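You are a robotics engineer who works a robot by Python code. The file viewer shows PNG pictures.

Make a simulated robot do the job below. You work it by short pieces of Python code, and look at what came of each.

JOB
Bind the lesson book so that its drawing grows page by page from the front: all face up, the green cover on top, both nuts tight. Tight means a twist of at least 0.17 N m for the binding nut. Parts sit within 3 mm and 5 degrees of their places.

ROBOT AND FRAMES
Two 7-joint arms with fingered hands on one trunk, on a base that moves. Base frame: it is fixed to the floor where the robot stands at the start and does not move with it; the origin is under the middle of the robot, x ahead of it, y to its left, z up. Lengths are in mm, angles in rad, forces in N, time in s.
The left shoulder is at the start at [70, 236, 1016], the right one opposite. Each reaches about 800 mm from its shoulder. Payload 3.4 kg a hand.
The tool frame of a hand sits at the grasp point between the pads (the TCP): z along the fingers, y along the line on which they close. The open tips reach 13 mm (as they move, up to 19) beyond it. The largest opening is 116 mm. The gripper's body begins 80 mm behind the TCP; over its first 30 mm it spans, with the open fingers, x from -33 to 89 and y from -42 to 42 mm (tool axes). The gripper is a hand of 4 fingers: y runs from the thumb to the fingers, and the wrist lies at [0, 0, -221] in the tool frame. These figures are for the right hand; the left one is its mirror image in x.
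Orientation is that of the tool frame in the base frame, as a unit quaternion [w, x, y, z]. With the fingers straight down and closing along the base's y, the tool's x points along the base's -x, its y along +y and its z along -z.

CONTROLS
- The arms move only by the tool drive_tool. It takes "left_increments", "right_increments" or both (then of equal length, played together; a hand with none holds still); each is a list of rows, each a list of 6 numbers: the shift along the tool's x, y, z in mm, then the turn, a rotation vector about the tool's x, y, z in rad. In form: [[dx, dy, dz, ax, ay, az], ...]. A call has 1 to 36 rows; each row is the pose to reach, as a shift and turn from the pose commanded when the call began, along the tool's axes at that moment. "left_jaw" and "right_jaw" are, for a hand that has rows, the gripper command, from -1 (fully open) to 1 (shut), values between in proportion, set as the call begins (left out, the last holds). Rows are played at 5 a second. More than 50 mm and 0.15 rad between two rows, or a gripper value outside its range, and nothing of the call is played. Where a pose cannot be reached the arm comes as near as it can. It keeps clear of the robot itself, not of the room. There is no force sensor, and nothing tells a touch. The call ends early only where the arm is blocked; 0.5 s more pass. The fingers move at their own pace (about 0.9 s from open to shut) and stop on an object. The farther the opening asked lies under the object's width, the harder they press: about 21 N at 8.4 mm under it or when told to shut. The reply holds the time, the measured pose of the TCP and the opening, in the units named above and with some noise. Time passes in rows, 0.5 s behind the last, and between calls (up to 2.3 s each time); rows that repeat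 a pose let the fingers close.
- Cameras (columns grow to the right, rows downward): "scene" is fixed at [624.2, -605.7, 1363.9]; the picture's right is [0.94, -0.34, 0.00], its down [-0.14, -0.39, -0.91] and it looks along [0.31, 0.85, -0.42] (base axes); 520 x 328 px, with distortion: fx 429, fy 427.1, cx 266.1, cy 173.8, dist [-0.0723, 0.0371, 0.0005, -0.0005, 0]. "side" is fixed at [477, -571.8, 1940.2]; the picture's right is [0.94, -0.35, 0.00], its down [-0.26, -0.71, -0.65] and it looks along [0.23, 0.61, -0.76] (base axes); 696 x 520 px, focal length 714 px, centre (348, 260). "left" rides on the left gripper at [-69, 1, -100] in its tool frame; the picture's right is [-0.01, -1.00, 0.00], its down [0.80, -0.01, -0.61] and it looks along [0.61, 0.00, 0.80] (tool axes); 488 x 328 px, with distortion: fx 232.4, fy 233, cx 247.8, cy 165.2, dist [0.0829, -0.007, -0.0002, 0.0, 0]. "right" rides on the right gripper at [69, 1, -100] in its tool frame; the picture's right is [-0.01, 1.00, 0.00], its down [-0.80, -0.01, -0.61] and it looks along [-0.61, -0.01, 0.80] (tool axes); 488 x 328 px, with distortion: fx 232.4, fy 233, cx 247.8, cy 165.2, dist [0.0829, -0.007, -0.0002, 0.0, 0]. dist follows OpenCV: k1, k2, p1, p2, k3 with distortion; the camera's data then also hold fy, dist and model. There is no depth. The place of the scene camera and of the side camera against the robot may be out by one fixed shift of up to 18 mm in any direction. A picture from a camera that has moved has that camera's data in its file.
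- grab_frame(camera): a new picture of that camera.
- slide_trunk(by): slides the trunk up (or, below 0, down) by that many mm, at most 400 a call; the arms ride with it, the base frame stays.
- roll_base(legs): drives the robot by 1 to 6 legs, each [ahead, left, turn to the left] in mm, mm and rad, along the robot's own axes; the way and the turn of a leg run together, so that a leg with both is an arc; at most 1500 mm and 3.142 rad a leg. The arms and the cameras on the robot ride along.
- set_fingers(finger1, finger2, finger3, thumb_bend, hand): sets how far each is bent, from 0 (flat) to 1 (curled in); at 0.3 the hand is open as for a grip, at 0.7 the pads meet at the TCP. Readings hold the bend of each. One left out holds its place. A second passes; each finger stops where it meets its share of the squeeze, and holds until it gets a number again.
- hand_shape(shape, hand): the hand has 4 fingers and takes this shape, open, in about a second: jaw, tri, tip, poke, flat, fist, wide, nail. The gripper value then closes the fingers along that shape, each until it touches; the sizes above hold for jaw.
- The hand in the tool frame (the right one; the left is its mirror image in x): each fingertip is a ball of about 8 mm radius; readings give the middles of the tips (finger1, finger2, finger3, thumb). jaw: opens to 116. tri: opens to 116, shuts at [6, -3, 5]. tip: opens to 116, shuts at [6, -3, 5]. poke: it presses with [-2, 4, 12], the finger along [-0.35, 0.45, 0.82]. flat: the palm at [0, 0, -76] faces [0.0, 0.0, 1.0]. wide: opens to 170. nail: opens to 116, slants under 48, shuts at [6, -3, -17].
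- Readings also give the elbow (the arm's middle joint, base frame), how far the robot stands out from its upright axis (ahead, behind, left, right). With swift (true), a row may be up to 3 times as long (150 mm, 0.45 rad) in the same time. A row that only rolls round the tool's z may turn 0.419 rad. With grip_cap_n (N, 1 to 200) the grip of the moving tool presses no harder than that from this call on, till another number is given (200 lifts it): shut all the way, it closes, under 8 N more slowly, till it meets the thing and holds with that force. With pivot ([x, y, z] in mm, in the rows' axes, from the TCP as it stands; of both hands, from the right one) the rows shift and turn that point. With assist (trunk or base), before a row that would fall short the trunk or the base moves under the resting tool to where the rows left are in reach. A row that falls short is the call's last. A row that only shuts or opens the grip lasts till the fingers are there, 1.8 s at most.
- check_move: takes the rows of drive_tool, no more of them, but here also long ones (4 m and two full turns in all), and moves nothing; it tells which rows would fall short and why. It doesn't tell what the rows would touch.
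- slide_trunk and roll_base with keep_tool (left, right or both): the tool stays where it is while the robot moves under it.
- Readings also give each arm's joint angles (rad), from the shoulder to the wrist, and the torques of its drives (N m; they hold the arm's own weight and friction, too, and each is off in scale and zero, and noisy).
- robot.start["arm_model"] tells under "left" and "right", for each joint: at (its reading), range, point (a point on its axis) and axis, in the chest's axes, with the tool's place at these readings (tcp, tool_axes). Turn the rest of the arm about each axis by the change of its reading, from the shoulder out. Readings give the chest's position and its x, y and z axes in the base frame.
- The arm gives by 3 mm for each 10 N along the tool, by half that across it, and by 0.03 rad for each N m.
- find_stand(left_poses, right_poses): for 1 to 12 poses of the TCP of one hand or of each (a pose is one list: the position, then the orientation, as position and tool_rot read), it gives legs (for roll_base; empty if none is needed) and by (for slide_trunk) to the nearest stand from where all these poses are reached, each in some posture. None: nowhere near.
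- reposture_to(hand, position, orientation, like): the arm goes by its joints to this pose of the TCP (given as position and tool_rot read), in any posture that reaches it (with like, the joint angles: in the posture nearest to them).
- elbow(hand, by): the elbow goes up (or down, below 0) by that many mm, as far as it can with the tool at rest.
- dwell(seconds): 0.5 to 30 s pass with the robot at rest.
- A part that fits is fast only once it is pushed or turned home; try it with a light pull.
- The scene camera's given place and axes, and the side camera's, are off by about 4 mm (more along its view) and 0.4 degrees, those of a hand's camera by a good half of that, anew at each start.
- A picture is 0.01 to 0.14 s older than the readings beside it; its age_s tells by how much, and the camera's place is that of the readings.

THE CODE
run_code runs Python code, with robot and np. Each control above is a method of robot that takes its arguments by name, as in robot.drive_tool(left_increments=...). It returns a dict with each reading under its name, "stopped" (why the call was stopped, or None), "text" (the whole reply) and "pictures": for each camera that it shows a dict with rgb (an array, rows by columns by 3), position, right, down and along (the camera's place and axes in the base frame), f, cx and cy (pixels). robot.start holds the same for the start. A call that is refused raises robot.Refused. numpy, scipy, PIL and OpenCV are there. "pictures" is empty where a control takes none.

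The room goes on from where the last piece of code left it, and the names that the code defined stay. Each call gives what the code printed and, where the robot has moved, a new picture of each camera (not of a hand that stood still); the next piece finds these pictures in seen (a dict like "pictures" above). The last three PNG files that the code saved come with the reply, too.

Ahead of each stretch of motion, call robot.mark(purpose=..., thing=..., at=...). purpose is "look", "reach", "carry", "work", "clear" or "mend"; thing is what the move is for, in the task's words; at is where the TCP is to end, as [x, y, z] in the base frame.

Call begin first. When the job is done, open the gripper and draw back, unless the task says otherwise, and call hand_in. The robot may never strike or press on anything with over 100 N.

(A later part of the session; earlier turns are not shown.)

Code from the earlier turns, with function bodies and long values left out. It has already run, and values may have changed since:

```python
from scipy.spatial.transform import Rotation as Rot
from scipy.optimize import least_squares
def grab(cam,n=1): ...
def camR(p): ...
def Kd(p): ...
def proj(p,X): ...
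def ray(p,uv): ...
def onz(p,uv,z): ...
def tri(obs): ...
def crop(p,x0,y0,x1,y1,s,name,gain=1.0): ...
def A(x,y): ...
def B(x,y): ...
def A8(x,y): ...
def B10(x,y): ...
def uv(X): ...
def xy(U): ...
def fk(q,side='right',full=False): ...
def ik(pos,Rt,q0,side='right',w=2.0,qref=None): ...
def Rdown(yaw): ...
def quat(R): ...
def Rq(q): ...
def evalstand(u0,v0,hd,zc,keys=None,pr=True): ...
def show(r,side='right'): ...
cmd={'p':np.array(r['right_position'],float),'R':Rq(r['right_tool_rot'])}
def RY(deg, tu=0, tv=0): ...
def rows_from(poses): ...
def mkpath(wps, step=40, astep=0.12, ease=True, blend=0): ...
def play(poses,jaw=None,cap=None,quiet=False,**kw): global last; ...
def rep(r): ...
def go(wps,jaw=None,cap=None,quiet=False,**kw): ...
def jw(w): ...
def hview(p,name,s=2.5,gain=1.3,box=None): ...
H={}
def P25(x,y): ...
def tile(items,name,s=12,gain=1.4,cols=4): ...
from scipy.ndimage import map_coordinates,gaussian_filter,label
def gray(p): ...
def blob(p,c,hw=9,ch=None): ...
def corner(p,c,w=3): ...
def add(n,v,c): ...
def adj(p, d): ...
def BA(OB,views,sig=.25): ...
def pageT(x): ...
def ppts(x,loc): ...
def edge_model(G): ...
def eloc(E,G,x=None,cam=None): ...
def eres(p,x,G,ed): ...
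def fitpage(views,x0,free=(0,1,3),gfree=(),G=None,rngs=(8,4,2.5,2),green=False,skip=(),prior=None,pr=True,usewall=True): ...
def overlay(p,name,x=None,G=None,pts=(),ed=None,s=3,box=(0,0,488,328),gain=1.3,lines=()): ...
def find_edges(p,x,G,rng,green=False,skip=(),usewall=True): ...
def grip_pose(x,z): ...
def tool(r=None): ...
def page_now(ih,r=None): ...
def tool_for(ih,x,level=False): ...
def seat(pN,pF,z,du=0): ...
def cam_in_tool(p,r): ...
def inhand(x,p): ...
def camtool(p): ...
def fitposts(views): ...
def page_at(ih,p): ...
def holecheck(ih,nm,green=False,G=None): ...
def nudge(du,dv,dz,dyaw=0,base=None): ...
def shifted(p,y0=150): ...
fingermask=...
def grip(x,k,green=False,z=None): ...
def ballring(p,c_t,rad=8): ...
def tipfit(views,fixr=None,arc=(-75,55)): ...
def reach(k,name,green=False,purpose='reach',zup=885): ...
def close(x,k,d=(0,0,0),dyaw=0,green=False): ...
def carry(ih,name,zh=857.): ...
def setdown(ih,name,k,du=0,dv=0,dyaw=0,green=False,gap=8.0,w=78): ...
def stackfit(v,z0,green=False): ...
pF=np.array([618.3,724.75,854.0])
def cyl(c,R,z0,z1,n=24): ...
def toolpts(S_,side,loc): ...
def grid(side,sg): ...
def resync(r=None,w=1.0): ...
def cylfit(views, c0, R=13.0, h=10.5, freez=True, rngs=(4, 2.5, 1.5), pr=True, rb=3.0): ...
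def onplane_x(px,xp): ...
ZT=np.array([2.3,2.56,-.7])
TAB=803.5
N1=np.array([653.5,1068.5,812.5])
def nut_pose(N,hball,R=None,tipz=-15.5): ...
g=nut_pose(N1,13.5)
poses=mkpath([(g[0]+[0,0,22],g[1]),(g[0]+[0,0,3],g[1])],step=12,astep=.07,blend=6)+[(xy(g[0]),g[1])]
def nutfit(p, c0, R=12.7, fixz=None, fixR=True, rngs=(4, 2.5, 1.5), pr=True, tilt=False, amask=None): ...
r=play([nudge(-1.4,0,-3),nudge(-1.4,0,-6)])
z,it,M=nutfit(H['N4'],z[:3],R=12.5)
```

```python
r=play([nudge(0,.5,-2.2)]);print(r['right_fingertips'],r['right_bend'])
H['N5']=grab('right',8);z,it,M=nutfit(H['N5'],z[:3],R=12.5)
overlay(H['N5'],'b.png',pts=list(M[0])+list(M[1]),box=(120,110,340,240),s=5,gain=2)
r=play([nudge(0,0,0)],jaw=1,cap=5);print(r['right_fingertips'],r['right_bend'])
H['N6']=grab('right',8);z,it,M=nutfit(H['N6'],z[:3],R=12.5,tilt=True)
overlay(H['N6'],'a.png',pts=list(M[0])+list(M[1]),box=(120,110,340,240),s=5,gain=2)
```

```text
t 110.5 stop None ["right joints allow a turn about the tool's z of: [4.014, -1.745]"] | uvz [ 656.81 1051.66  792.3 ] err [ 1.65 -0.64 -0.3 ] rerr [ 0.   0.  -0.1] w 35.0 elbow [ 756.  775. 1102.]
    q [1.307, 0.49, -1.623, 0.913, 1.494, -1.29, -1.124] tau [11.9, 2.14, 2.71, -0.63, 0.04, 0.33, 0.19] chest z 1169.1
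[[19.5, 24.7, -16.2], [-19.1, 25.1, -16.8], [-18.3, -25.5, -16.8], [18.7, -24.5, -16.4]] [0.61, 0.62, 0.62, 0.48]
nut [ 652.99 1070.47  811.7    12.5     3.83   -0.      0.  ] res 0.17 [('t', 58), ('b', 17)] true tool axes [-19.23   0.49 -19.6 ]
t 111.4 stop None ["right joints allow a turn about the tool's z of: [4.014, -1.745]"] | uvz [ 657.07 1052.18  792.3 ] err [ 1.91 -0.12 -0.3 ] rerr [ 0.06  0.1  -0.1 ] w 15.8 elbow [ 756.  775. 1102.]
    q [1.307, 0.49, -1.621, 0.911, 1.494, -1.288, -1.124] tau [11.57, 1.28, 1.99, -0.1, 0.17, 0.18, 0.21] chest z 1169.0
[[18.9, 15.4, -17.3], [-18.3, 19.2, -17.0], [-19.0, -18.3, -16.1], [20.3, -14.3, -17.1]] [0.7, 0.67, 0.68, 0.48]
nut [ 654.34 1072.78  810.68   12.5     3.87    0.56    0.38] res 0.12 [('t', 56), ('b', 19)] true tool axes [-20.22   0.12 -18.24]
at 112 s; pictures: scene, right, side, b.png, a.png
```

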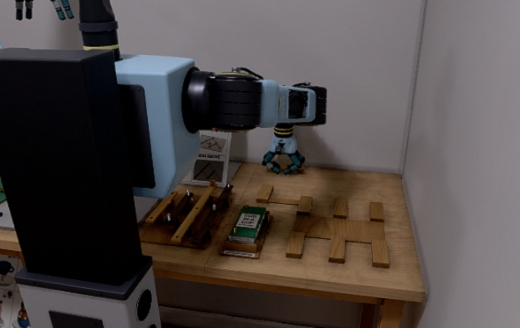

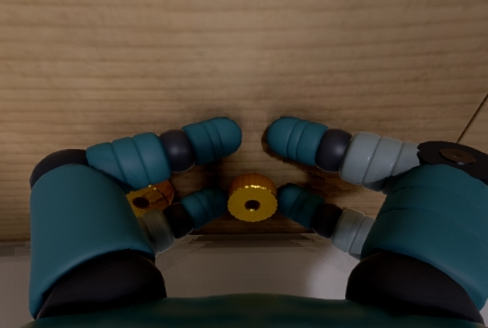

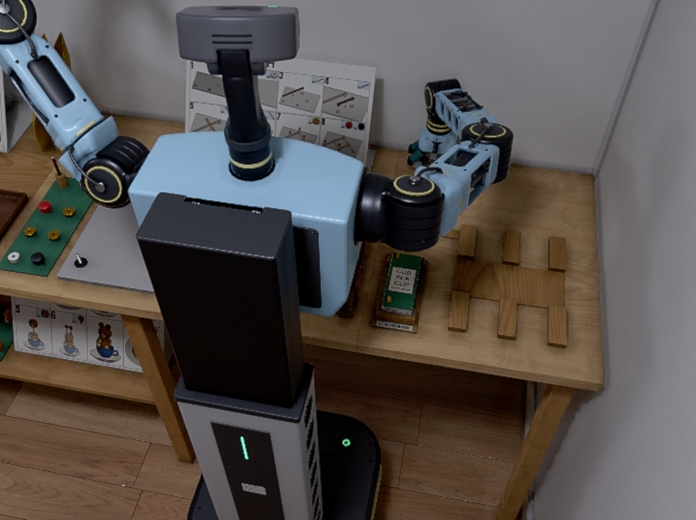

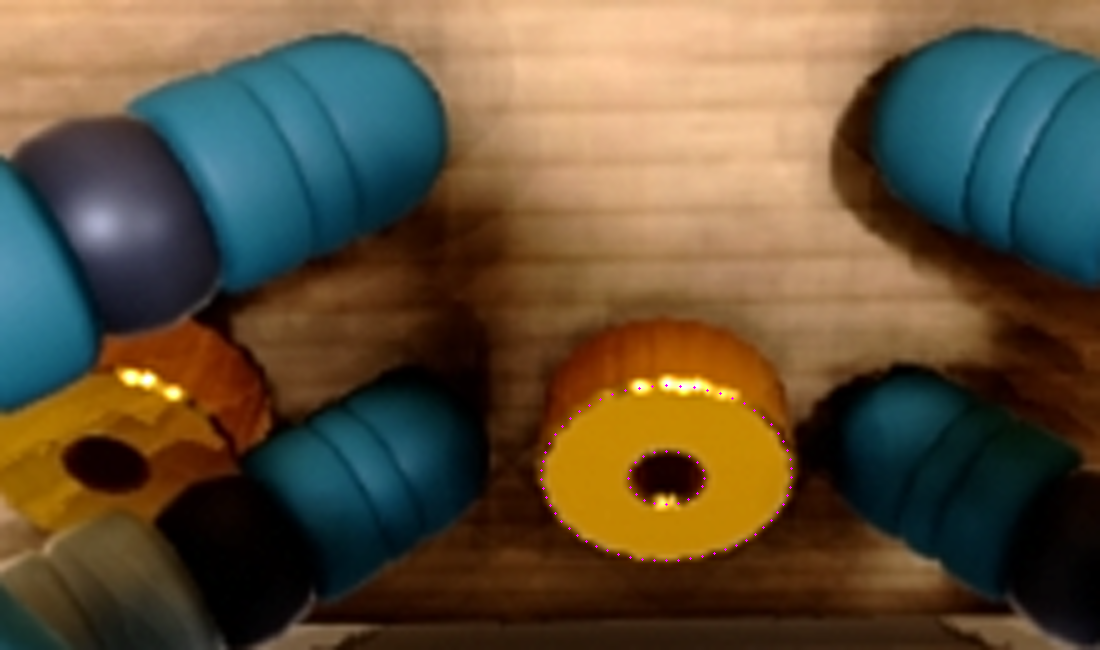

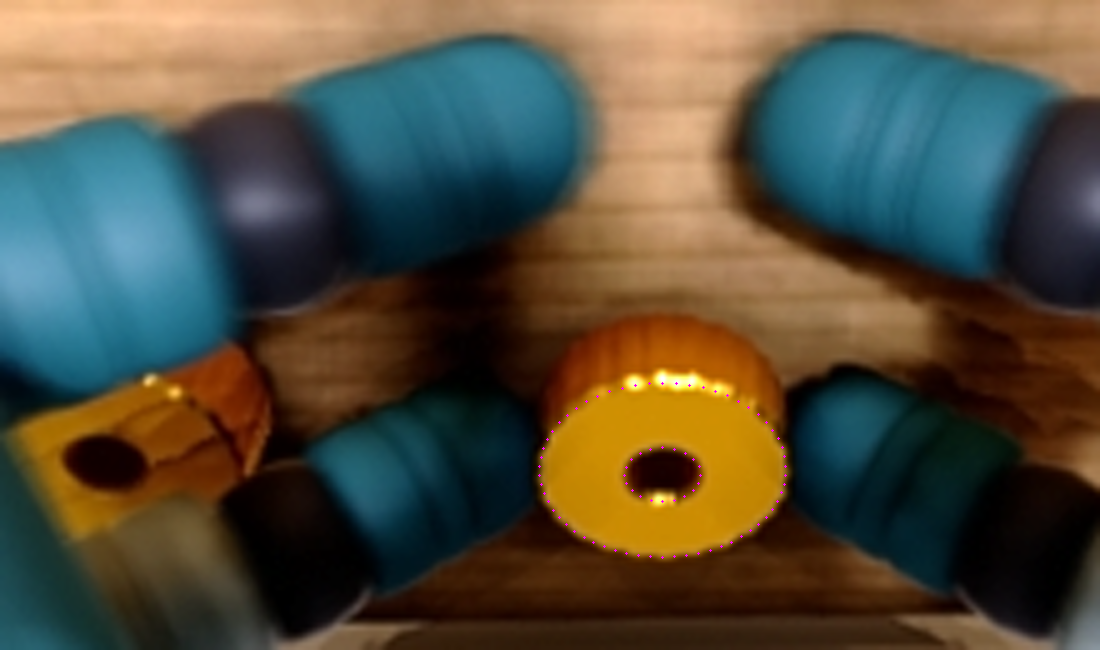

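```python
def true_pose_for_nut(it,N,R):
    # TCP (as read) that puts the held nut's top centre at N (hand-camera frame)
    return uv(xy(N)-R@(np.array(it)+ZT)),R
robot.mark(purpose='carry',thing='the first nut onto the far post',at=[float(a) for a in xy(true_pose_for_nut([-19.4,.2,-19.3],[pF[0],pF[1],860],RY(0))[0])])
r=play([nudge(0,0,d) for d in (6,14,22)]);print(r['right_fingertips'],r['right_bend'])
def nut_guess(p,it):
    t,R=camtool(p);return uv(t+R@(np.array(it)+ZT))
H['N7']=grab('right',8);z,it,M=nutfit(H['N7'],nut_guess(H['N7'],[-19.4,.2,-19.3]),R=12.5,tilt=True)
overlay(H['N7'],'a.png',pts=list(M[0])+list(M[1]),box=(120,110,340,240),s=5,gain=2)
# label and posts in the cover's own frame, from the picture after it was set down
add('postN_top','cov_set',(289+178/11-.5,38+175/11-.5));add('postF_top','cov_set',(265+(477-308)/11-.5,227+165/11-.5))
p=H['cov_set'];xc=stackfit('cov_set',842.3,green=True);Nc,Fc=fitposts(['cov_set'])
GL=dict(W=52.,L=62.,hx=0,hs=0,hr=1,t=0.)
xl,GL,ed=fitpage([p],[xc[0],xc[1]+0,xc[2],xc[3],0,0],G=GL,free=(0,1,3),gfree=('W','L'),skip=('hN','hF'),rngs=(9,5,3,2))
overlay(p,'b.png',xl,GL,s=2.5)
c,Rl=pageT(xl);LP={'N':Rl.T@(xy(Nc)-c),'F':Rl.T@(xy(Fc)-c)};print(LP)
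```

```text
t 112.9 stop None ["right joints allow a turn about the tool's z of: [4.014, -1.745]"] | uvz [ 656.38 1051.98  813.  ] err [ 1.22 -0.32 -1.6 ] rerr [-0.1   0.06 -0.1 ] w 0.2 elbow [ 763.  775. 1111.]
    q [1.34, 0.524, -1.609, 0.972, 1.492, -1.332, -1.1] tau [13.87, 1.99, 3.41, 0.29, 0.27, 0.12, 0.14] chest z 1167.6
[[18.5, 7.1, -15.7], [-19.1, 12.4, -17.0], [-19.0, -10.8, -17.2], [19.4, -6.0, -15.7]] [0.75, 0.73, 0.73, 0.56]
nut [ 654.36 1014.51  885.25   12.5     1.47  -26.12    6.29] res 0.05 [('t', 2), ('b', 10)] true tool axes [ 36.42  -0.93 -71.57]
['cov_set'] [618.38 668.14 853.76   0.49] 2.9135978286258145e-23 [618.86 611.14 853.76] [617.89 725.13 853.76]
cov_set [636.07 667.98 842.21   0.6    0.04  -0.21] below tips 11.55 hole-post [[0.8, -0.33, -11.65], [0.58, -0.33, -11.58]] 11
['cov_set'] [618.38 668.14 853.76   0.49] 2.9135978286258145e-23 [618.86 611.14 853.76] [617.89 725.13 853.76]
page [636.13 668.68 842.21   0.65   0.     0.  ] {'W': np.float64(46.47), 'L': np.float64(60.49)} med res 0.06
    {np.str_('F'): (14, -0.0), np.str_('L'): (48, 0.0), np.str_('N'): (14, 0.0), np.str_('R'): (48, 0.01)}
{'N': array([-17.92, -57.34,  11.55]), 'F': array([-17.59,  56.66,  11.55])}
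at 113 s; pictures: scene, right, side, a.png, b.png
```

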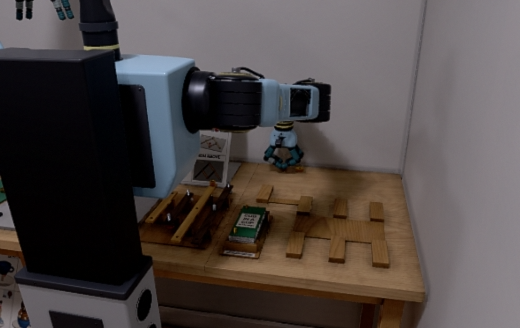

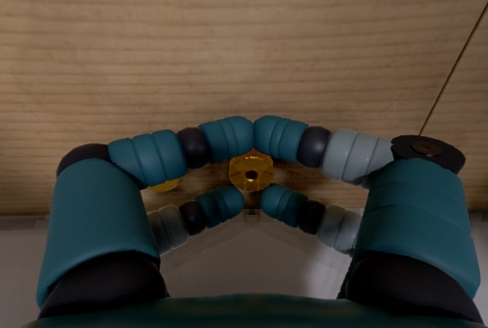

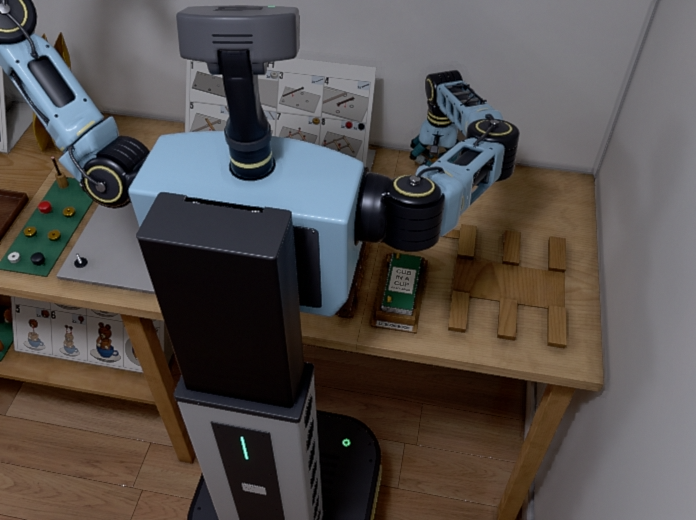

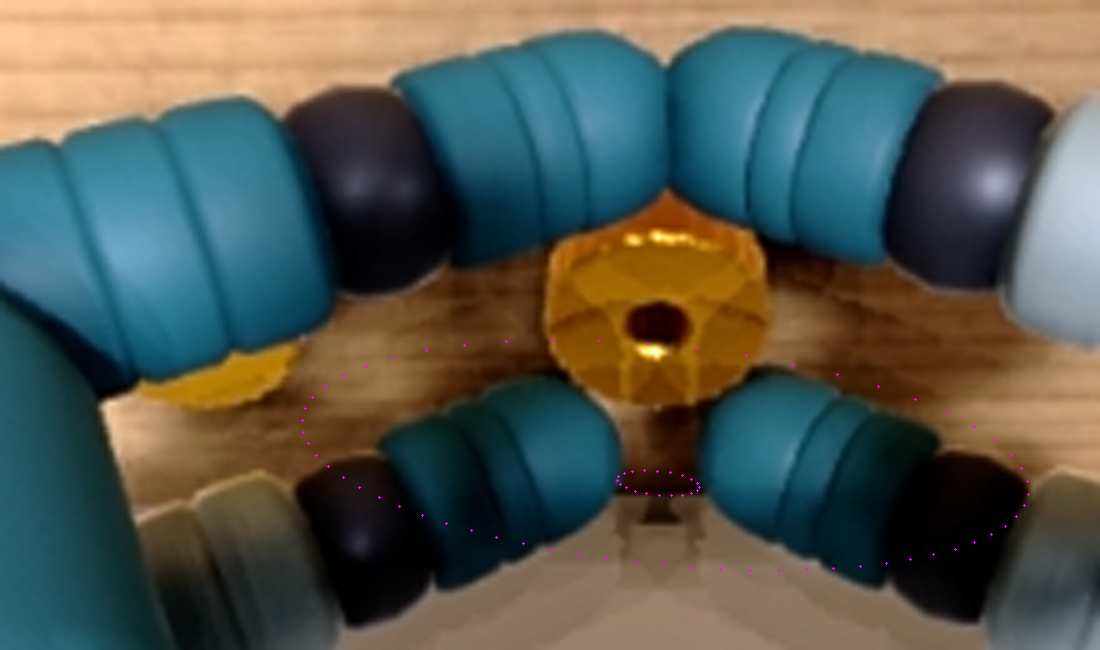

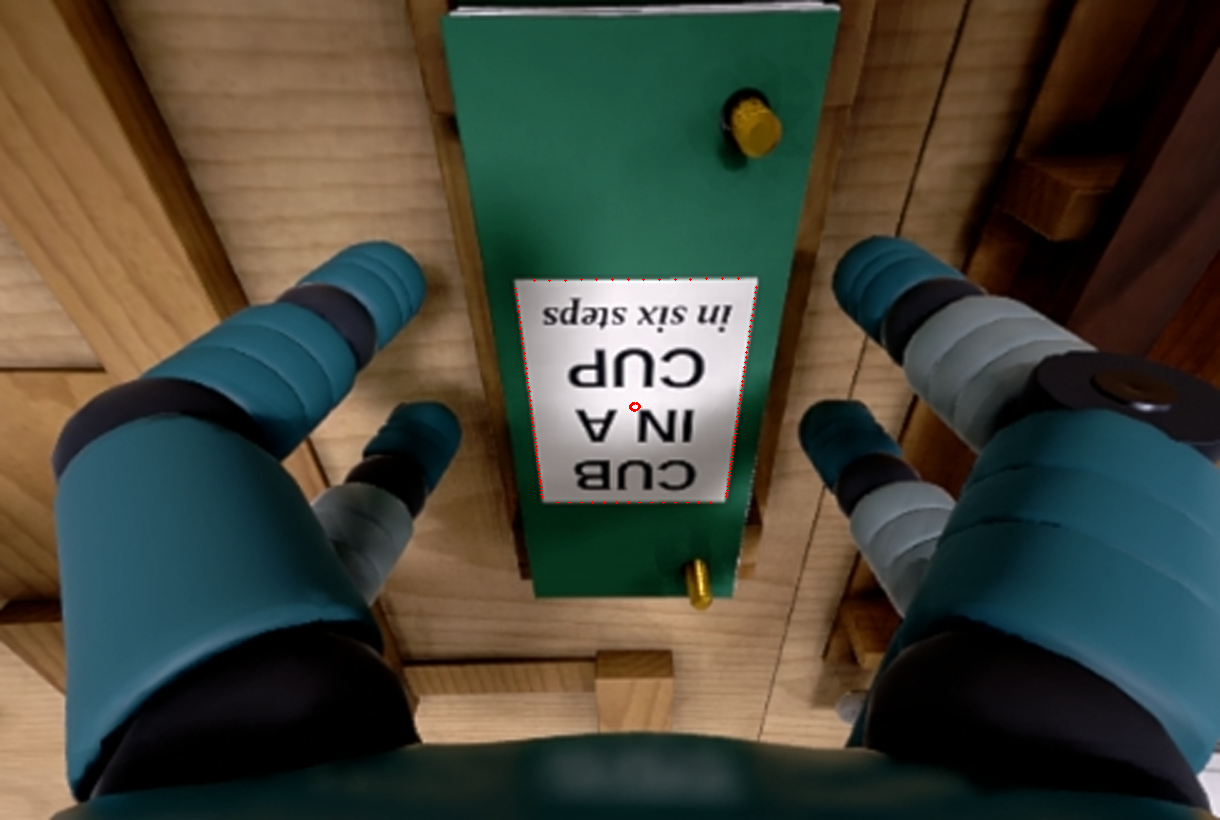

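```python
z,it,M=nutfit(H['N7'],[653.5,1071,812],R=12.5,fixz=812)
robot.mark(purpose='mend',thing='the first nut',at=[float(a) for a in nudge(0,0,-22)[0]])
r=play([nudge(0,.3,d) for d in (-1,-7,-14,-19.5,-22)],jaw=jw(35.5));print(r['right_fingertips'],r['right_bend'])
H['N8']=grab('right',8);z,it,M=nutfit(H['N8'],z[:3],R=12.5)
overlay(H['N8'],'a.png',pts=list(M[0])+list(M[1]),box=(120,110,340,240),s=5,gain=2)
```

```text
nut [ 653.51 1067.3   812.     12.5     3.49    0.     -0.  ] res 0.2 [('t', 32), ('b', 20)] true tool axes [-16.63  -0.01   1.5 ]
t 114.5 stop None ["right joints allow a turn about the tool's z of: [4.014, -1.745]"] | uvz [ 655.87 1053.54  792.1 ] err [ 0.71  0.94 -0.5 ] rerr [-0.1   0.06 -0.1 ] w 34.4 elbow [ 755.  774. 1101.]
    q [1.3, 0.489, -1.606, 0.909, 1.482, -1.297, -1.124] tau [11.81, 1.27, 3.45, 0.27, 0.19, 0.34, 0.18] chest z 1168.3
[[19.7, 24.7, -16.6], [-18.4, 25.0, -17.0], [-19.4, -25.0, -17.0], [19.1, -24.6, -17.4]] [0.62, 0.61, 0.62, 0.48]
nut [ 653.79 1067.68  814.34   12.5     3.62    0.      0.  ] res 0.23 [('t', 56), ('b', 20)] true tool axes [-15.24  -1.41 -21.05]
at 114 s; pictures: scene, right, side, a.png
```

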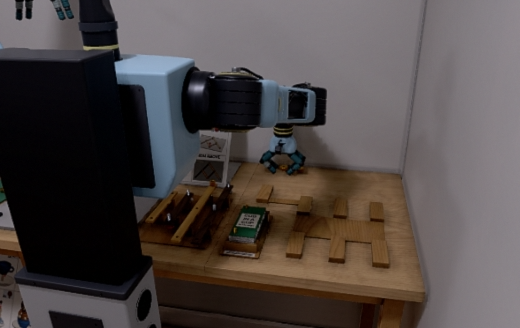

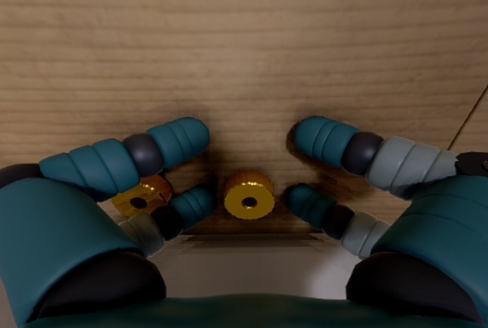

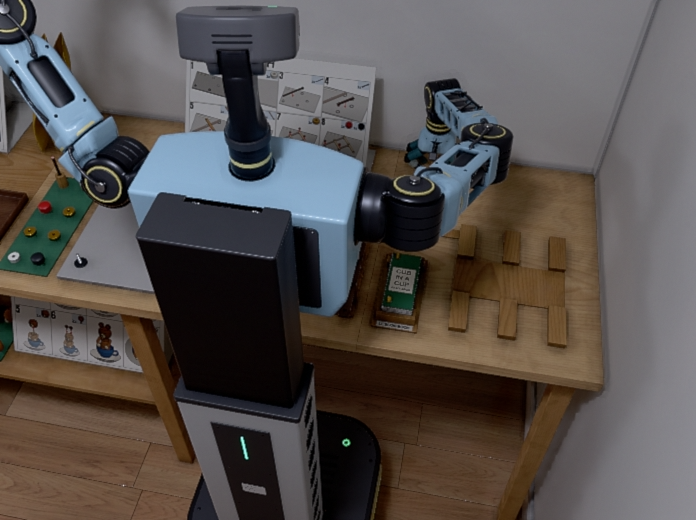

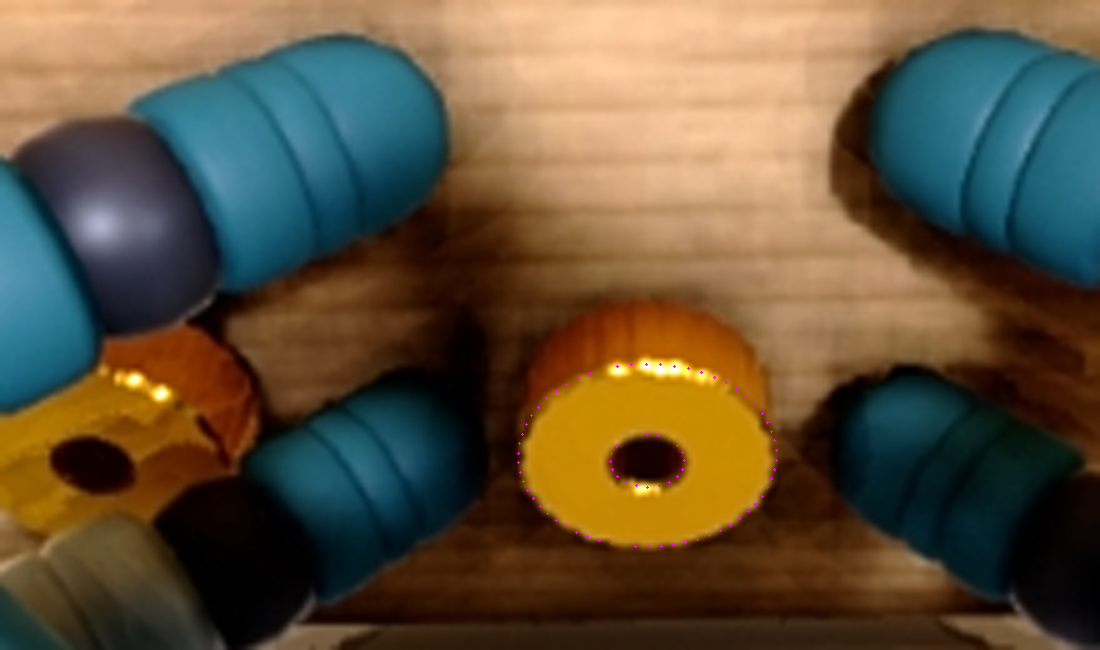

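```python
r=play([nudge(1.0,-1.2,0)]*4,jaw=1,cap=14);print(r['right_fingertips'],r['right_bend'])
H['N9']=grab('right',8);z,it,M=nutfit(H['N9'],z[:3],R=12.5,tilt=True)
overlay(H['N9'],'a.png',pts=list(M[0])+list(M[1]),box=(120,110,340,240),s=5,gain=2)
```

```text
t 115.9 stop None ["right joints allow a turn about the tool's z of: [4.014, -1.745]"] | uvz [ 656.67 1051.69  792.6 ] err [0.51 0.29 0.  ] rerr [-0.1   0.06 -0.1 ] w 6.2 elbow [ 760.  775. 1096.]
    q [1.3, 0.499, -1.607, 0.929, 1.478, -1.295, -1.115] tau [12.97, 1.29, 3.33, 0.64, 0.26, 0.23, 0.2] chest z 1168.2
[[19.1, 8.0, -17.2], [-18.5, 19.9, -17.9], [-19.3, -20.3, -17.3], [18.6, -6.7, -16.5]] [0.75, 0.67, 0.67, 0.54]
nut [ 653.81 1067.9   812.08   12.5     3.92    0.11    1.07] res 0.16 [('t', 57), ('b', 17)] true tool axes [-19.03  -0.16 -19.04]
at 116 s; pictures: scene, right, side, a.png
```

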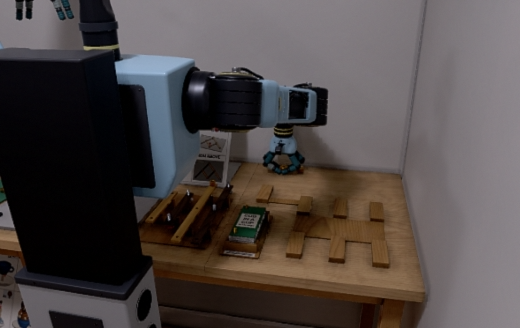

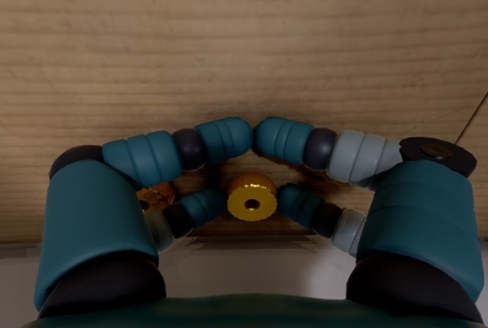

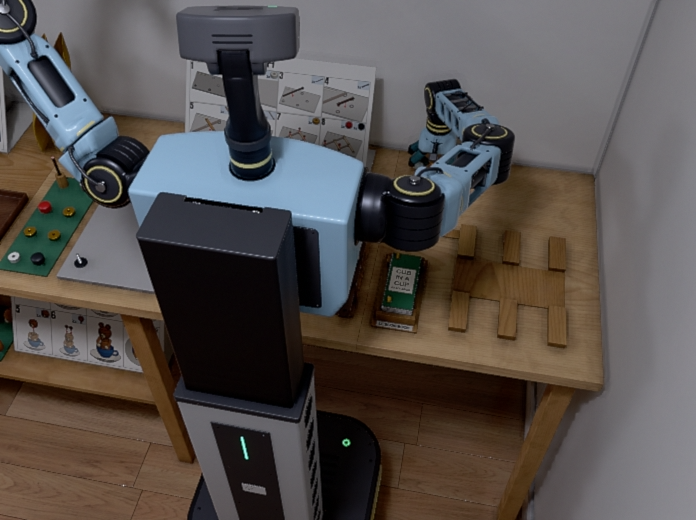

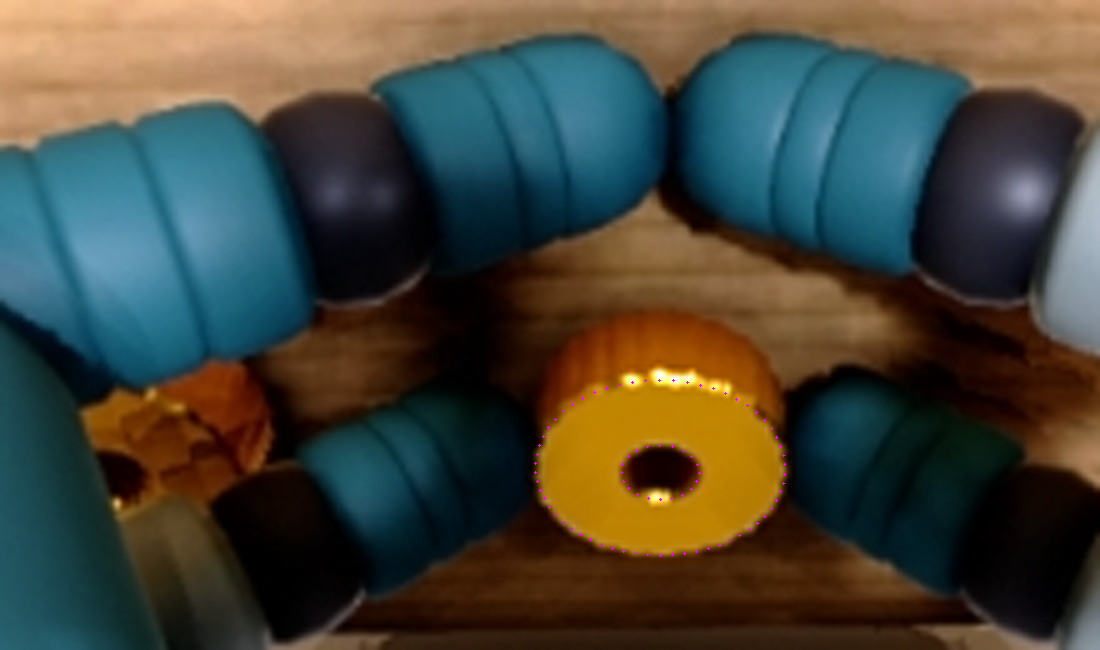

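```python
r=robot.dwell(seconds=0.5);last=r;rep(r);print(r['right_fingertips'],r['right_bend'])
H['N10']=grab('right',8);z,it,M=nutfit(H['N10'],z[:3],R=12.5,tilt=True)
overlay(H['N10'],'a.png',pts=list(M[0])+list(M[1]),box=(120,110,340,240),s=5,gain=2)
```

```text
t 116.4 stop None [] | uvz [ 657.56 1051.77  790.8 ] err [ 1.4   0.37 -1.8 ] rerr [-0.1   0.06 -0.1 ] w 5.0 elbow [ 760.  775. 1096.]
    q [1.299, 0.499, -1.607, 0.927, 1.478, -1.295, -1.117] tau [13.79, 1.58, 4.1, 0.7, 0.24, 0.23, 0.26] chest z 1168.7
[[19.8, 5.9, -18.5], [-19.4, 17.1, -18.3], [-19.0, -16.5, -17.4], [19.1, -3.8, -18.7]] [0.77, 0.69, 0.69, 0.55]
nut [ 654.   1070.59  808.58   12.5     3.3     7.16   -0.57] res 0.21 [('t', 54), ('b', 15)] true tool axes [-20.75  -0.22 -16.89]
at 116 s; pictures: scene, side, a.png
```

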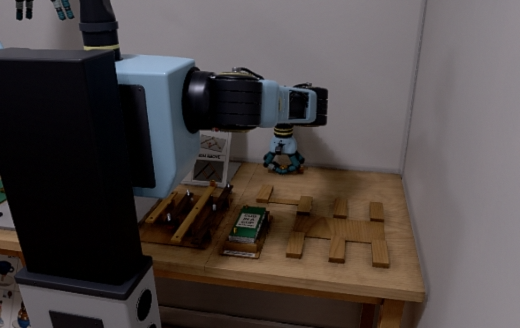

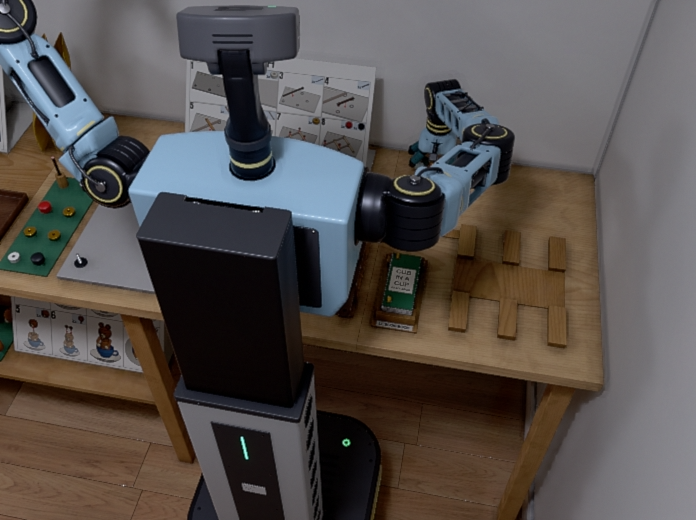

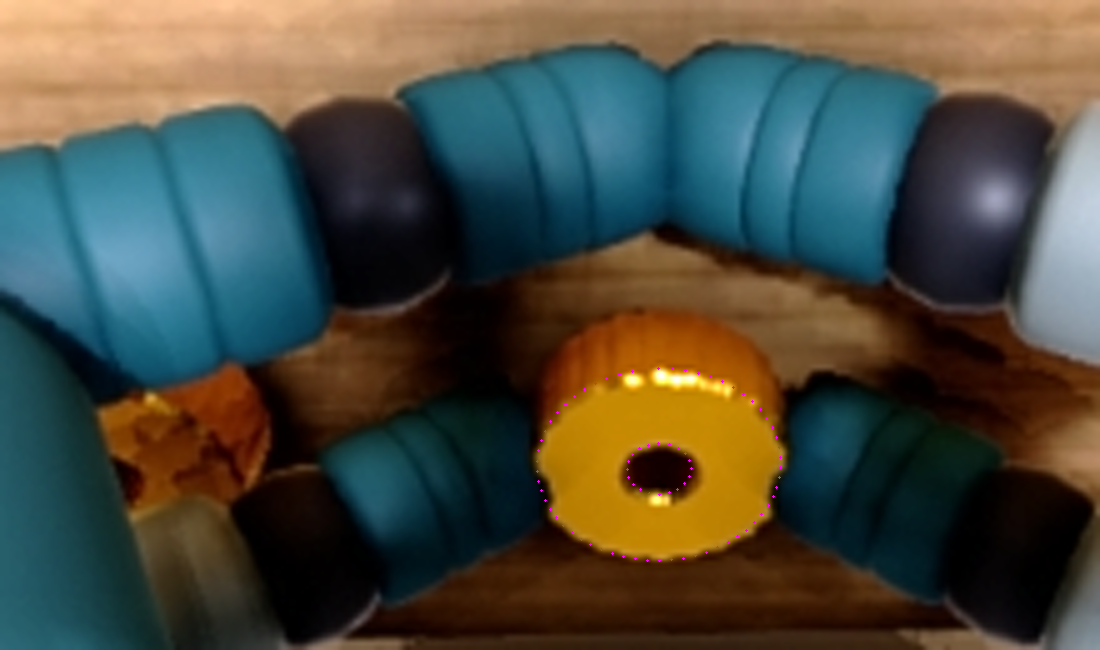

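```python
robot.mark(purpose='carry',thing='the first nut onto the far post',at=[float(a) for a in xy(true_pose_for_nut([-19.4,.2,-19.3],[pF[0],pF[1],860],RY(0))[0])])
r=play([nudge(0,0,d) for d in (3,9,16)]);print(r['right_fingertips'],r['right_bend'])
H['N11']=grab('right',8);z,it,M=nutfit(H['N11'],nut_guess(H['N11'],[-19.4,0,-19.3]),R=12.5,tilt=True)
overlay(H['N11'],'a.png',pts=list(M[0])+list(M[1]),box=(120,110,340,240),s=5,gain=2)
```

```text
t 117.6 stop None ["right joints allow a turn about the tool's z of: [4.014, -1.745]"] | uvz [ 657.22 1051.56  807.8 ] err [ 1.06  0.16 -0.8 ] rerr [-0.1   0.06 -0.1 ] w 5.4 elbow [ 766.  775. 1111.]
    q [1.358, 0.525, -1.656, 0.976, 1.525, -1.307, -1.096] tau [14.18, 1.72, 3.97, 0.43, 0.22, 0.19, 0.19] chest z 1167.2
[[19.8, 5.9, -18.5], [-19.4, 17.1, -18.3], [-19.0, -16.5, -17.4], [19.1, -3.8, -18.7]] [0.77, 0.69, 0.69, 0.55]
nut [ 655.82 1070.04  828.15   12.5     3.8     0.97   -0.07] res 0.14 [('t', 53), ('b', 20)] true tool axes [-19.65  -0.15 -18.53]
at 118 s; pictures: scene, right, side, a.png
```

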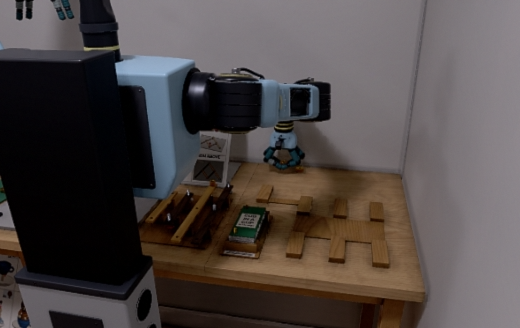

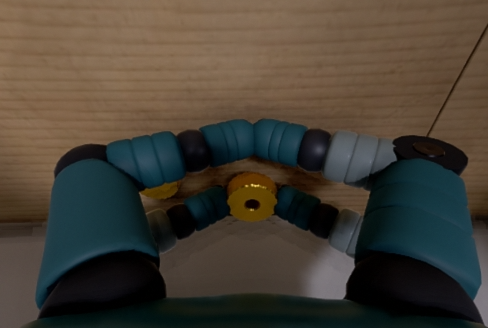

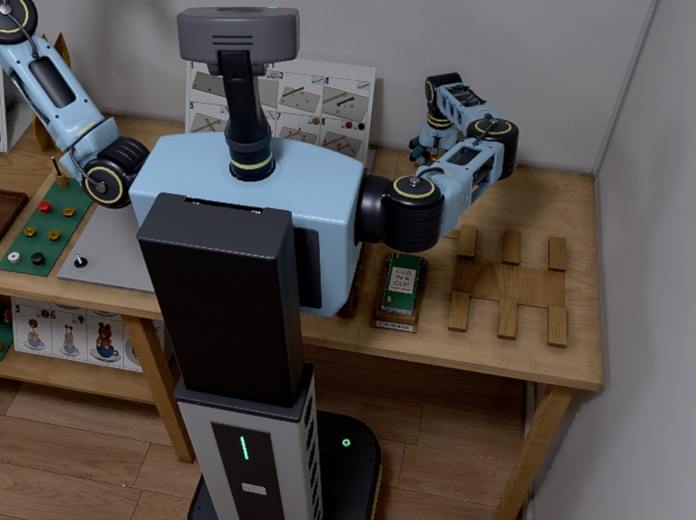

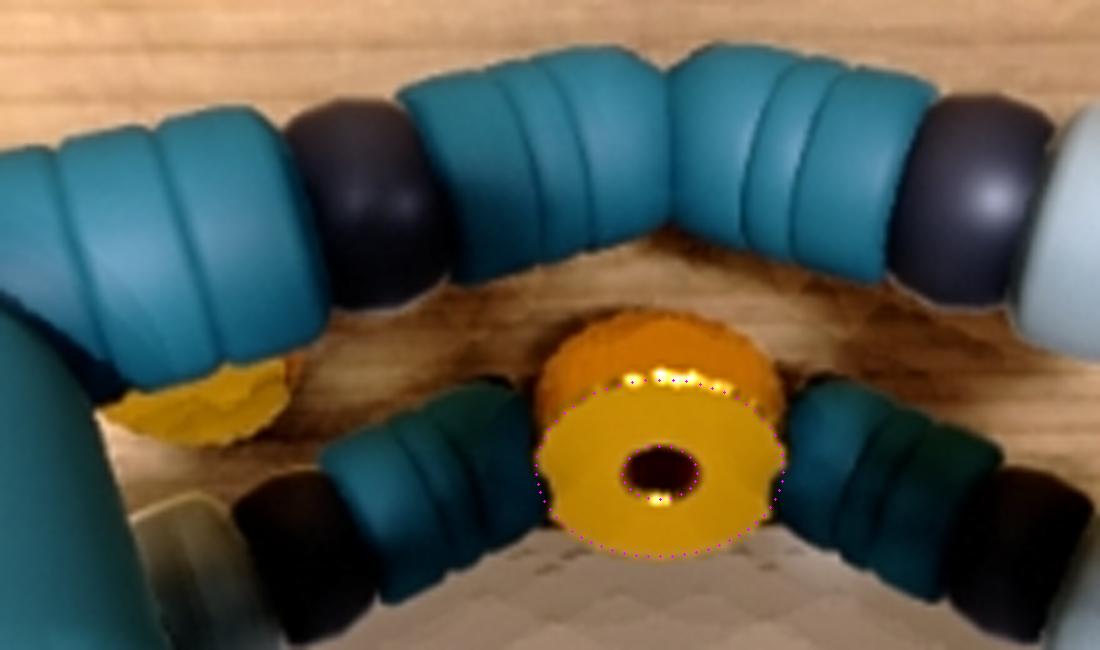

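```python
IT=np.array([-19.5,-.15,-18.7]);resync(w=.6)
g=true_pose_for_nut(IT,[pF[0],pF[1],870],RY(0));p=uv(cmd['p'])
poses=mkpath([((p[0],p[1]-25,850),cmd['R']),(g[0]+[0,8,14],g[1]),(g[0]+[0,0,4],g[1])],step=28,blend=14)+[(xy(g[0]+[0,0,1.5]),g[1]),(xy(g[0]),g[1])]
r=play(poses);print(r['right_fingertips'])
def labelfit(p,x0,free=(0,1,2,3),rngs=(9,5,3,2)):
    x,_,ed=fitpage([p],x0,G=GL,free=free,skip=('hN','hF'),rngs=rngs);c,Rl=pageT(x)
    return x,{k:uv(c+Rl@v) for k,v in LP.items()},ed[0]
def nutcheck(nm,post,it0):
    p=grab('right',8);H[nm]=p
    z,it,M=nutfit(p,nut_guess(p,it0),R=12.5,tilt=True)
    x,PP,ed=labelfit(p,xl);print('post',PP[post],'nut top - post tip',z[:3]-PP[post],' with IT:',nut_guess(p,IT)-PP[post])
    overlay(p,'a.png',x,GL,pts=list(M[0])+list(M[1])+[xy(PP[post])],ed=ed,s=3,box=(60,0,420,300),gain=1.6)
    sc=grab('scene',8);crop(sc,215,180,295,260,12,'b.png',1.8)
    return z,it,x,PP
z,it,x,PP=nutcheck('F1','F',IT)
```

```text
resync [ 657.09 1051.82  808.47]
t 120.8 stop None ['right hand out of reach, approached as far as the arm can: row 13 (row 13: joint 4 at its end (1 is at the shoulder); short by 6.0 mm and 0.0 rad)', "right joints allow a turn about the tool's z of: [3.316, -2.793]"] | uvz [622.73 748.78 860.4 ] err [ 2.02 41.23  9.8 ] rerr [-0.1   0.06 -0.1 ] w 5.4 elbow [ 904.  642. 1140.]
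    q [1.365, 1.25, -1.745, 2.512, 1.23, -1.408, -0.265] tau [6.12, 2.64, 3.14, 2.16, 0.22, 0.19, 0.23] chest z 1169.2
[[19.8, 5.9, -18.5], [-19.4, 17.1, -18.3], [-19.0, -16.5, -17.4], [19.1, -3.8, -18.7]]
nut [620.9  764.09 881.33  12.5    3.62   2.73   0.12] res 0.19 [('t', 52), ('b', 20)] true tool axes [-17.65  -0.06 -19.53]
page [635.78 667.75 842.52   0.62   0.     0.  ] {} med res 0.06
    {np.str_('F'): (14, -0.01), np.str_('L'): (9, 0.02), np.str_('R'): (9, 0.03)}
post [617.57 724.22 854.07] nut top - post tip [ 3.33 39.87 27.26]  with IT: [ 3.42 41.72 26.43]
at 121 s; pictures: scene, right, side, a.png, b.png
```

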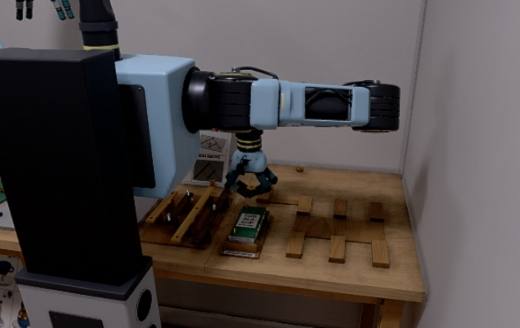

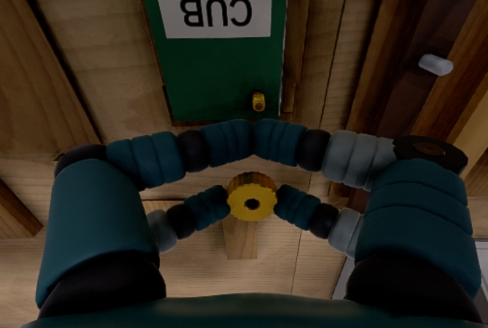

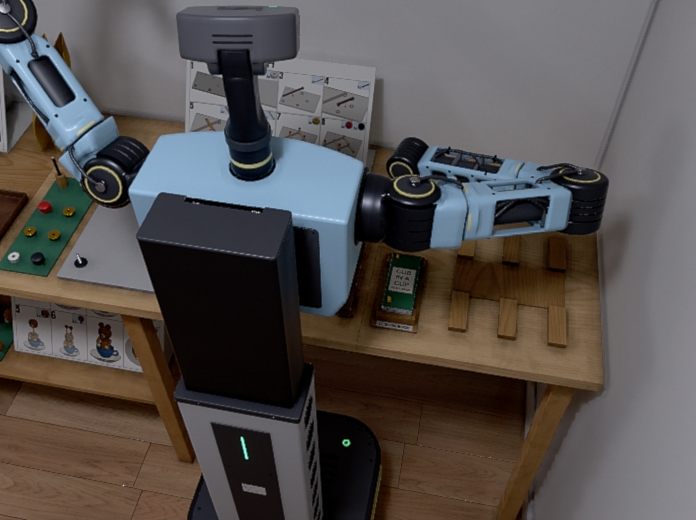

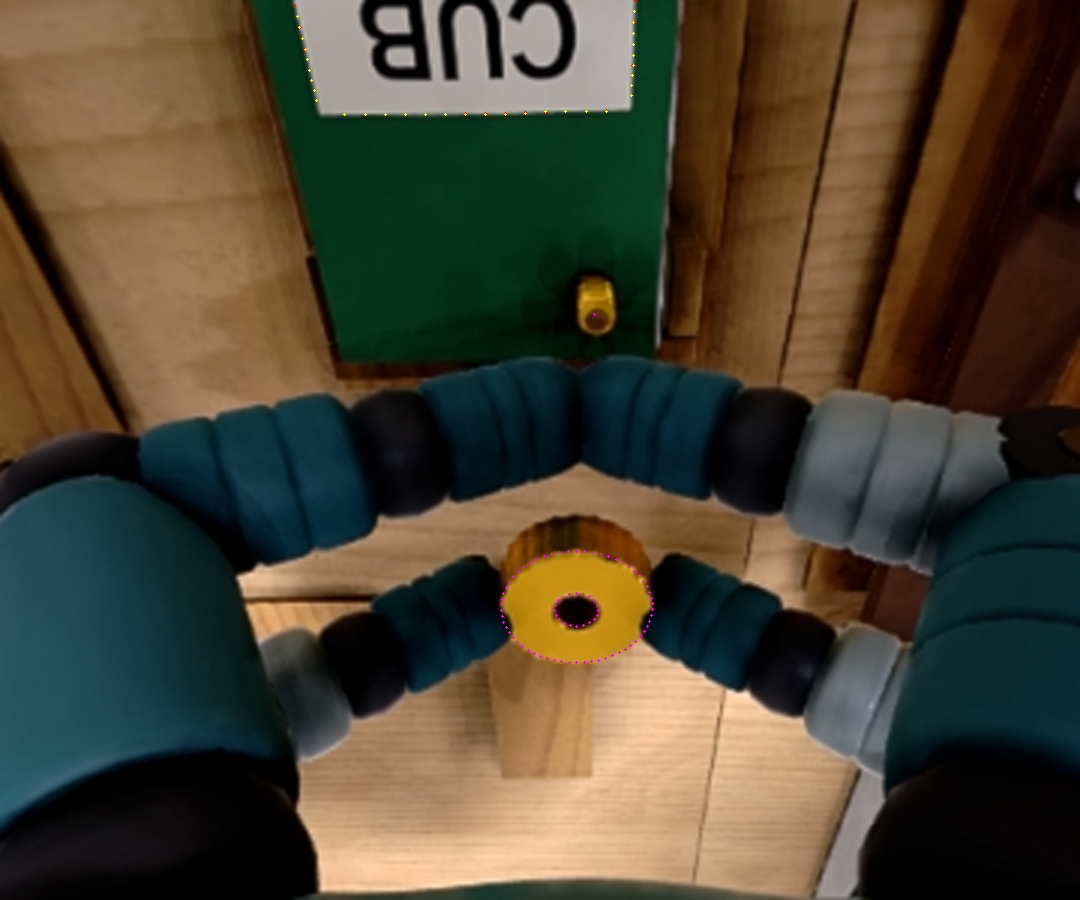

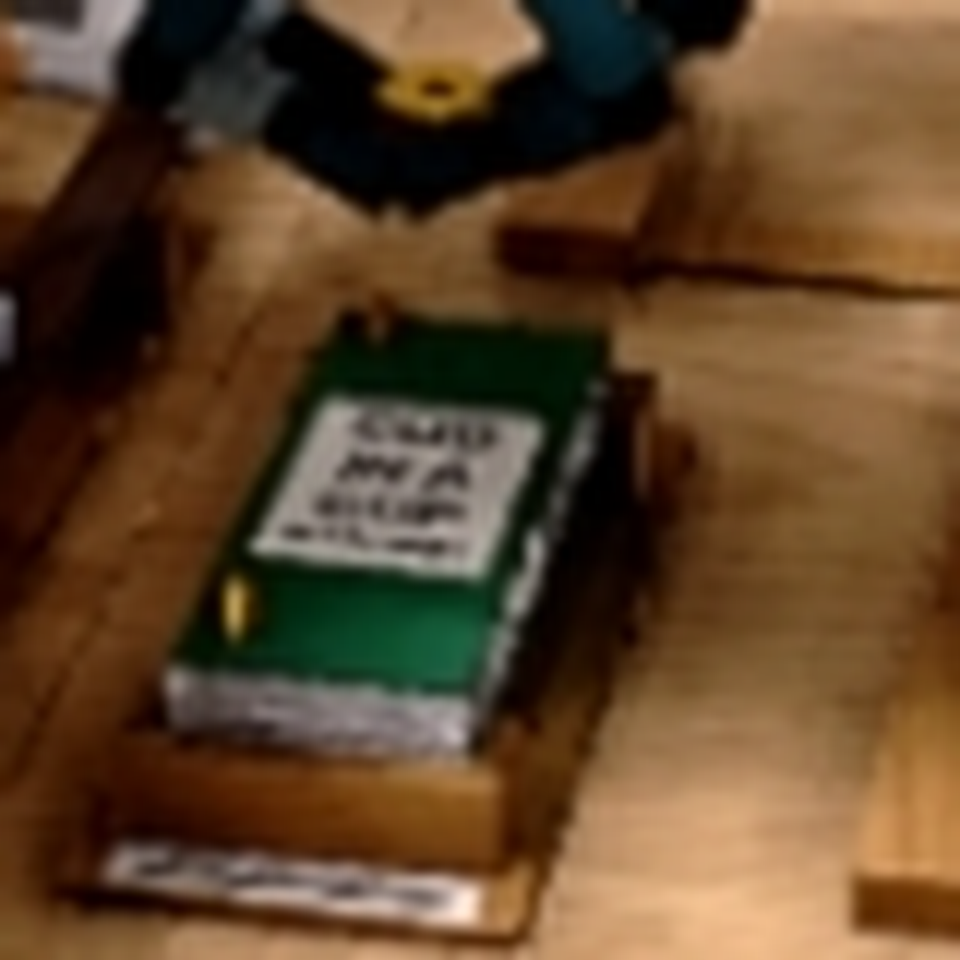

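```python
tile([(H[v],(252,200),32) for v in ('N9','N11','F1')]+[(H['F1'],(258,104),16)],'a.png',s=8,gain=1.8,cols=2)
for v in ('N5','N9','N11','F1'):
    print(v,blob(H[v],(252,204),8,ch=1));nutfit(H[v],nut_guess(H[v],IT),R=12.5);nutfit(H[v],nut_guess(H[v],IT),R=12.5,fixz=nut_guess(H[v],IT)[2],fixR=False,tilt=True)
```

```text
tile origin 220 168 scale 8.0
tile origin 220 168 scale 8.0
tile origin 220 168 scale 8.0
tile origin 242 88 scale 16.0
N5 (array([253.04, 204.78]), np.float64(6.061756963648521))
nut [ 652.98 1070.65  811.57   12.5     3.83   -0.      0.  ] res 0.17 [('t', 58), ('b', 17)] true tool axes [-19.41   0.5  -19.47]
nut [ 653.   1071.54  810.8    12.73    3.93   -1.12    0.56] res 0.12 [('t', 57), ('b', 17)] true tool axes [-20.3    0.49 -18.7 ]
N9 (array([251.74, 203.62]), np.float64(6.104273179616882))
nut [ 653.78 1067.77  812.23   12.5     3.92    0.      0.  ] res 0.16 [('t', 58), ('b', 17)] true tool axes [-18.9   -0.13 -19.19]
nut [ 653.8  1068.27  811.73   12.57    3.95    0.02    1.26] res 0.17 [('t', 57), ('b', 17)] true tool axes [-19.4   -0.15 -18.7 ]
N11 (array([252.01, 203.82]), np.float64(6.087955927281761))
nut [ 655.86 1069.09  829.08   12.5     3.82    0.      0.  ] res 0.13 [('t', 53), ('b', 20)] true tool axes [-18.7   -0.18 -19.46]
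nut [ 655.82 1069.86  828.31   12.46    3.79    1.     -0.01] res 0.15 [('t', 53), ('b', 20)] true tool axes [-19.47  -0.14 -18.7 ]
F1 (array([251.91, 203.63]), np.float64(6.348699814766996))
nut [620.9  762.49 883.02  12.5    3.65   0.     0.  ] res 0.23 [('t', 52), ('b', 20)] true tool axes [-16.04  -0.06 -21.21]
nut [620.89 764.97 880.5   12.63   3.65   2.73   0.12] res 0.19 [('t', 52), ('b', 20)] true tool axes [-18.52  -0.04 -18.7 ]
at 121 s; pictures: a.png
```

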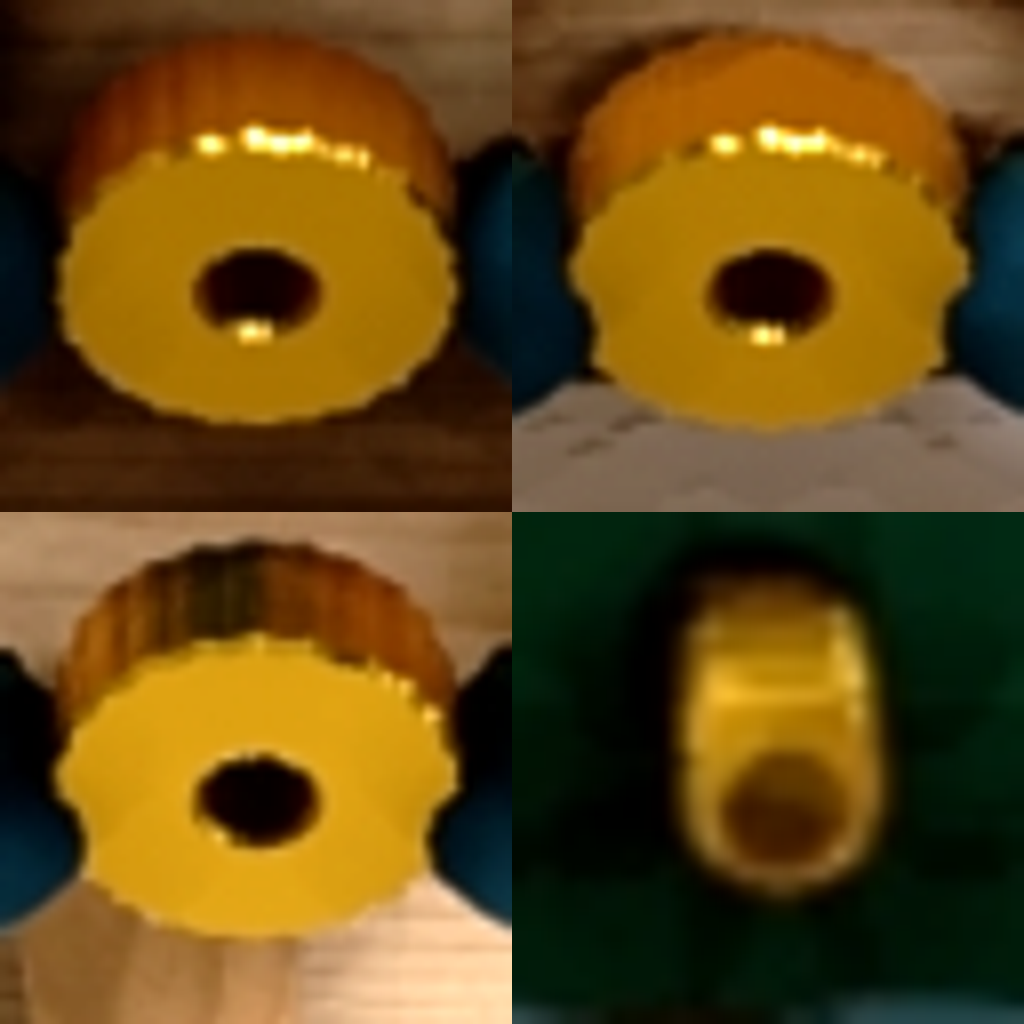

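```python
IT=np.array([-18.9,-.1,-19.1])
x1,PP,_=labelfit(H['F1'],xl);Fd=uv(onz(H['F1'],(258.6,106.0),PP['F'][2])[0]);print(Fd,PP['F'])
c,Rl=pageT(x1);LP['F']=.35*LP['F']+.65*(Rl.T@(xy(Fd)-c));print(LP)
r=robot.roll_base(legs=[[-85,0,0]],keep_tool='right');last=r;resync();rep(r);print(uv(list(r['robot x, y, heading'][:2])+[0]),r['right_fingertips'])
p=grab('right',8);H['F2']=p;x2,PP,_=labelfit(p,x1);print(PP['F'],nut_guess(p,IT))
d=PP['F']+[0,0,14.5]-nut_guess(p,IT);print(d)
hview(p,'a.png',s=2)
```

```text
page [635.78 667.75 842.52   0.62   0.     0.  ] {} med res 0.06
    {np.str_('F'): (14, -0.01), np.str_('L'): (9, 0.02), np.str_('R'): (9, 0.03)}
[617.13 725.14 854.07] [617.57 724.22 854.07]
{'N': array([-17.92, -57.34,  11.55]), 'F': array([-17.87,  57.26,  11.55])}
resync [624.63 747.77 860.78]
t 123.3 stop None [] | uvz [624.05 748.18 861.3 ] err [-0.58  0.41  0.52] rerr [-0.06  0.05 -0.04] w 5.4 elbow [ 886.  592. 1139.]
    q [1.384, 1.087, -1.669, 2.196, 1.347, -1.41, -0.433] tau [8.15, 2.37, 4.52, 1.4, 0.11, 0.23, 0.24] chest z 1169.7
[418.65 368.67   0.  ] [[19.8, 5.9, -18.5], [-19.4, 17.1, -18.3], [-19.0, -16.5, -17.4], [19.1, -3.8, -18.7]]
page [636.68 667.09 841.94   0.44   0.     0.  ] {} med res 0.07
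    {np.str_('F'): (14, 0.02), np.str_('L'): (10, 0.01), np.str_('R'): (10, -0.0)}
[618.37 724.21 853.49] [622.86 764.04 880.02]
[ -4.5  -39.82 -12.03]
at 123 s; pictures: scene, left, side, a.png
```

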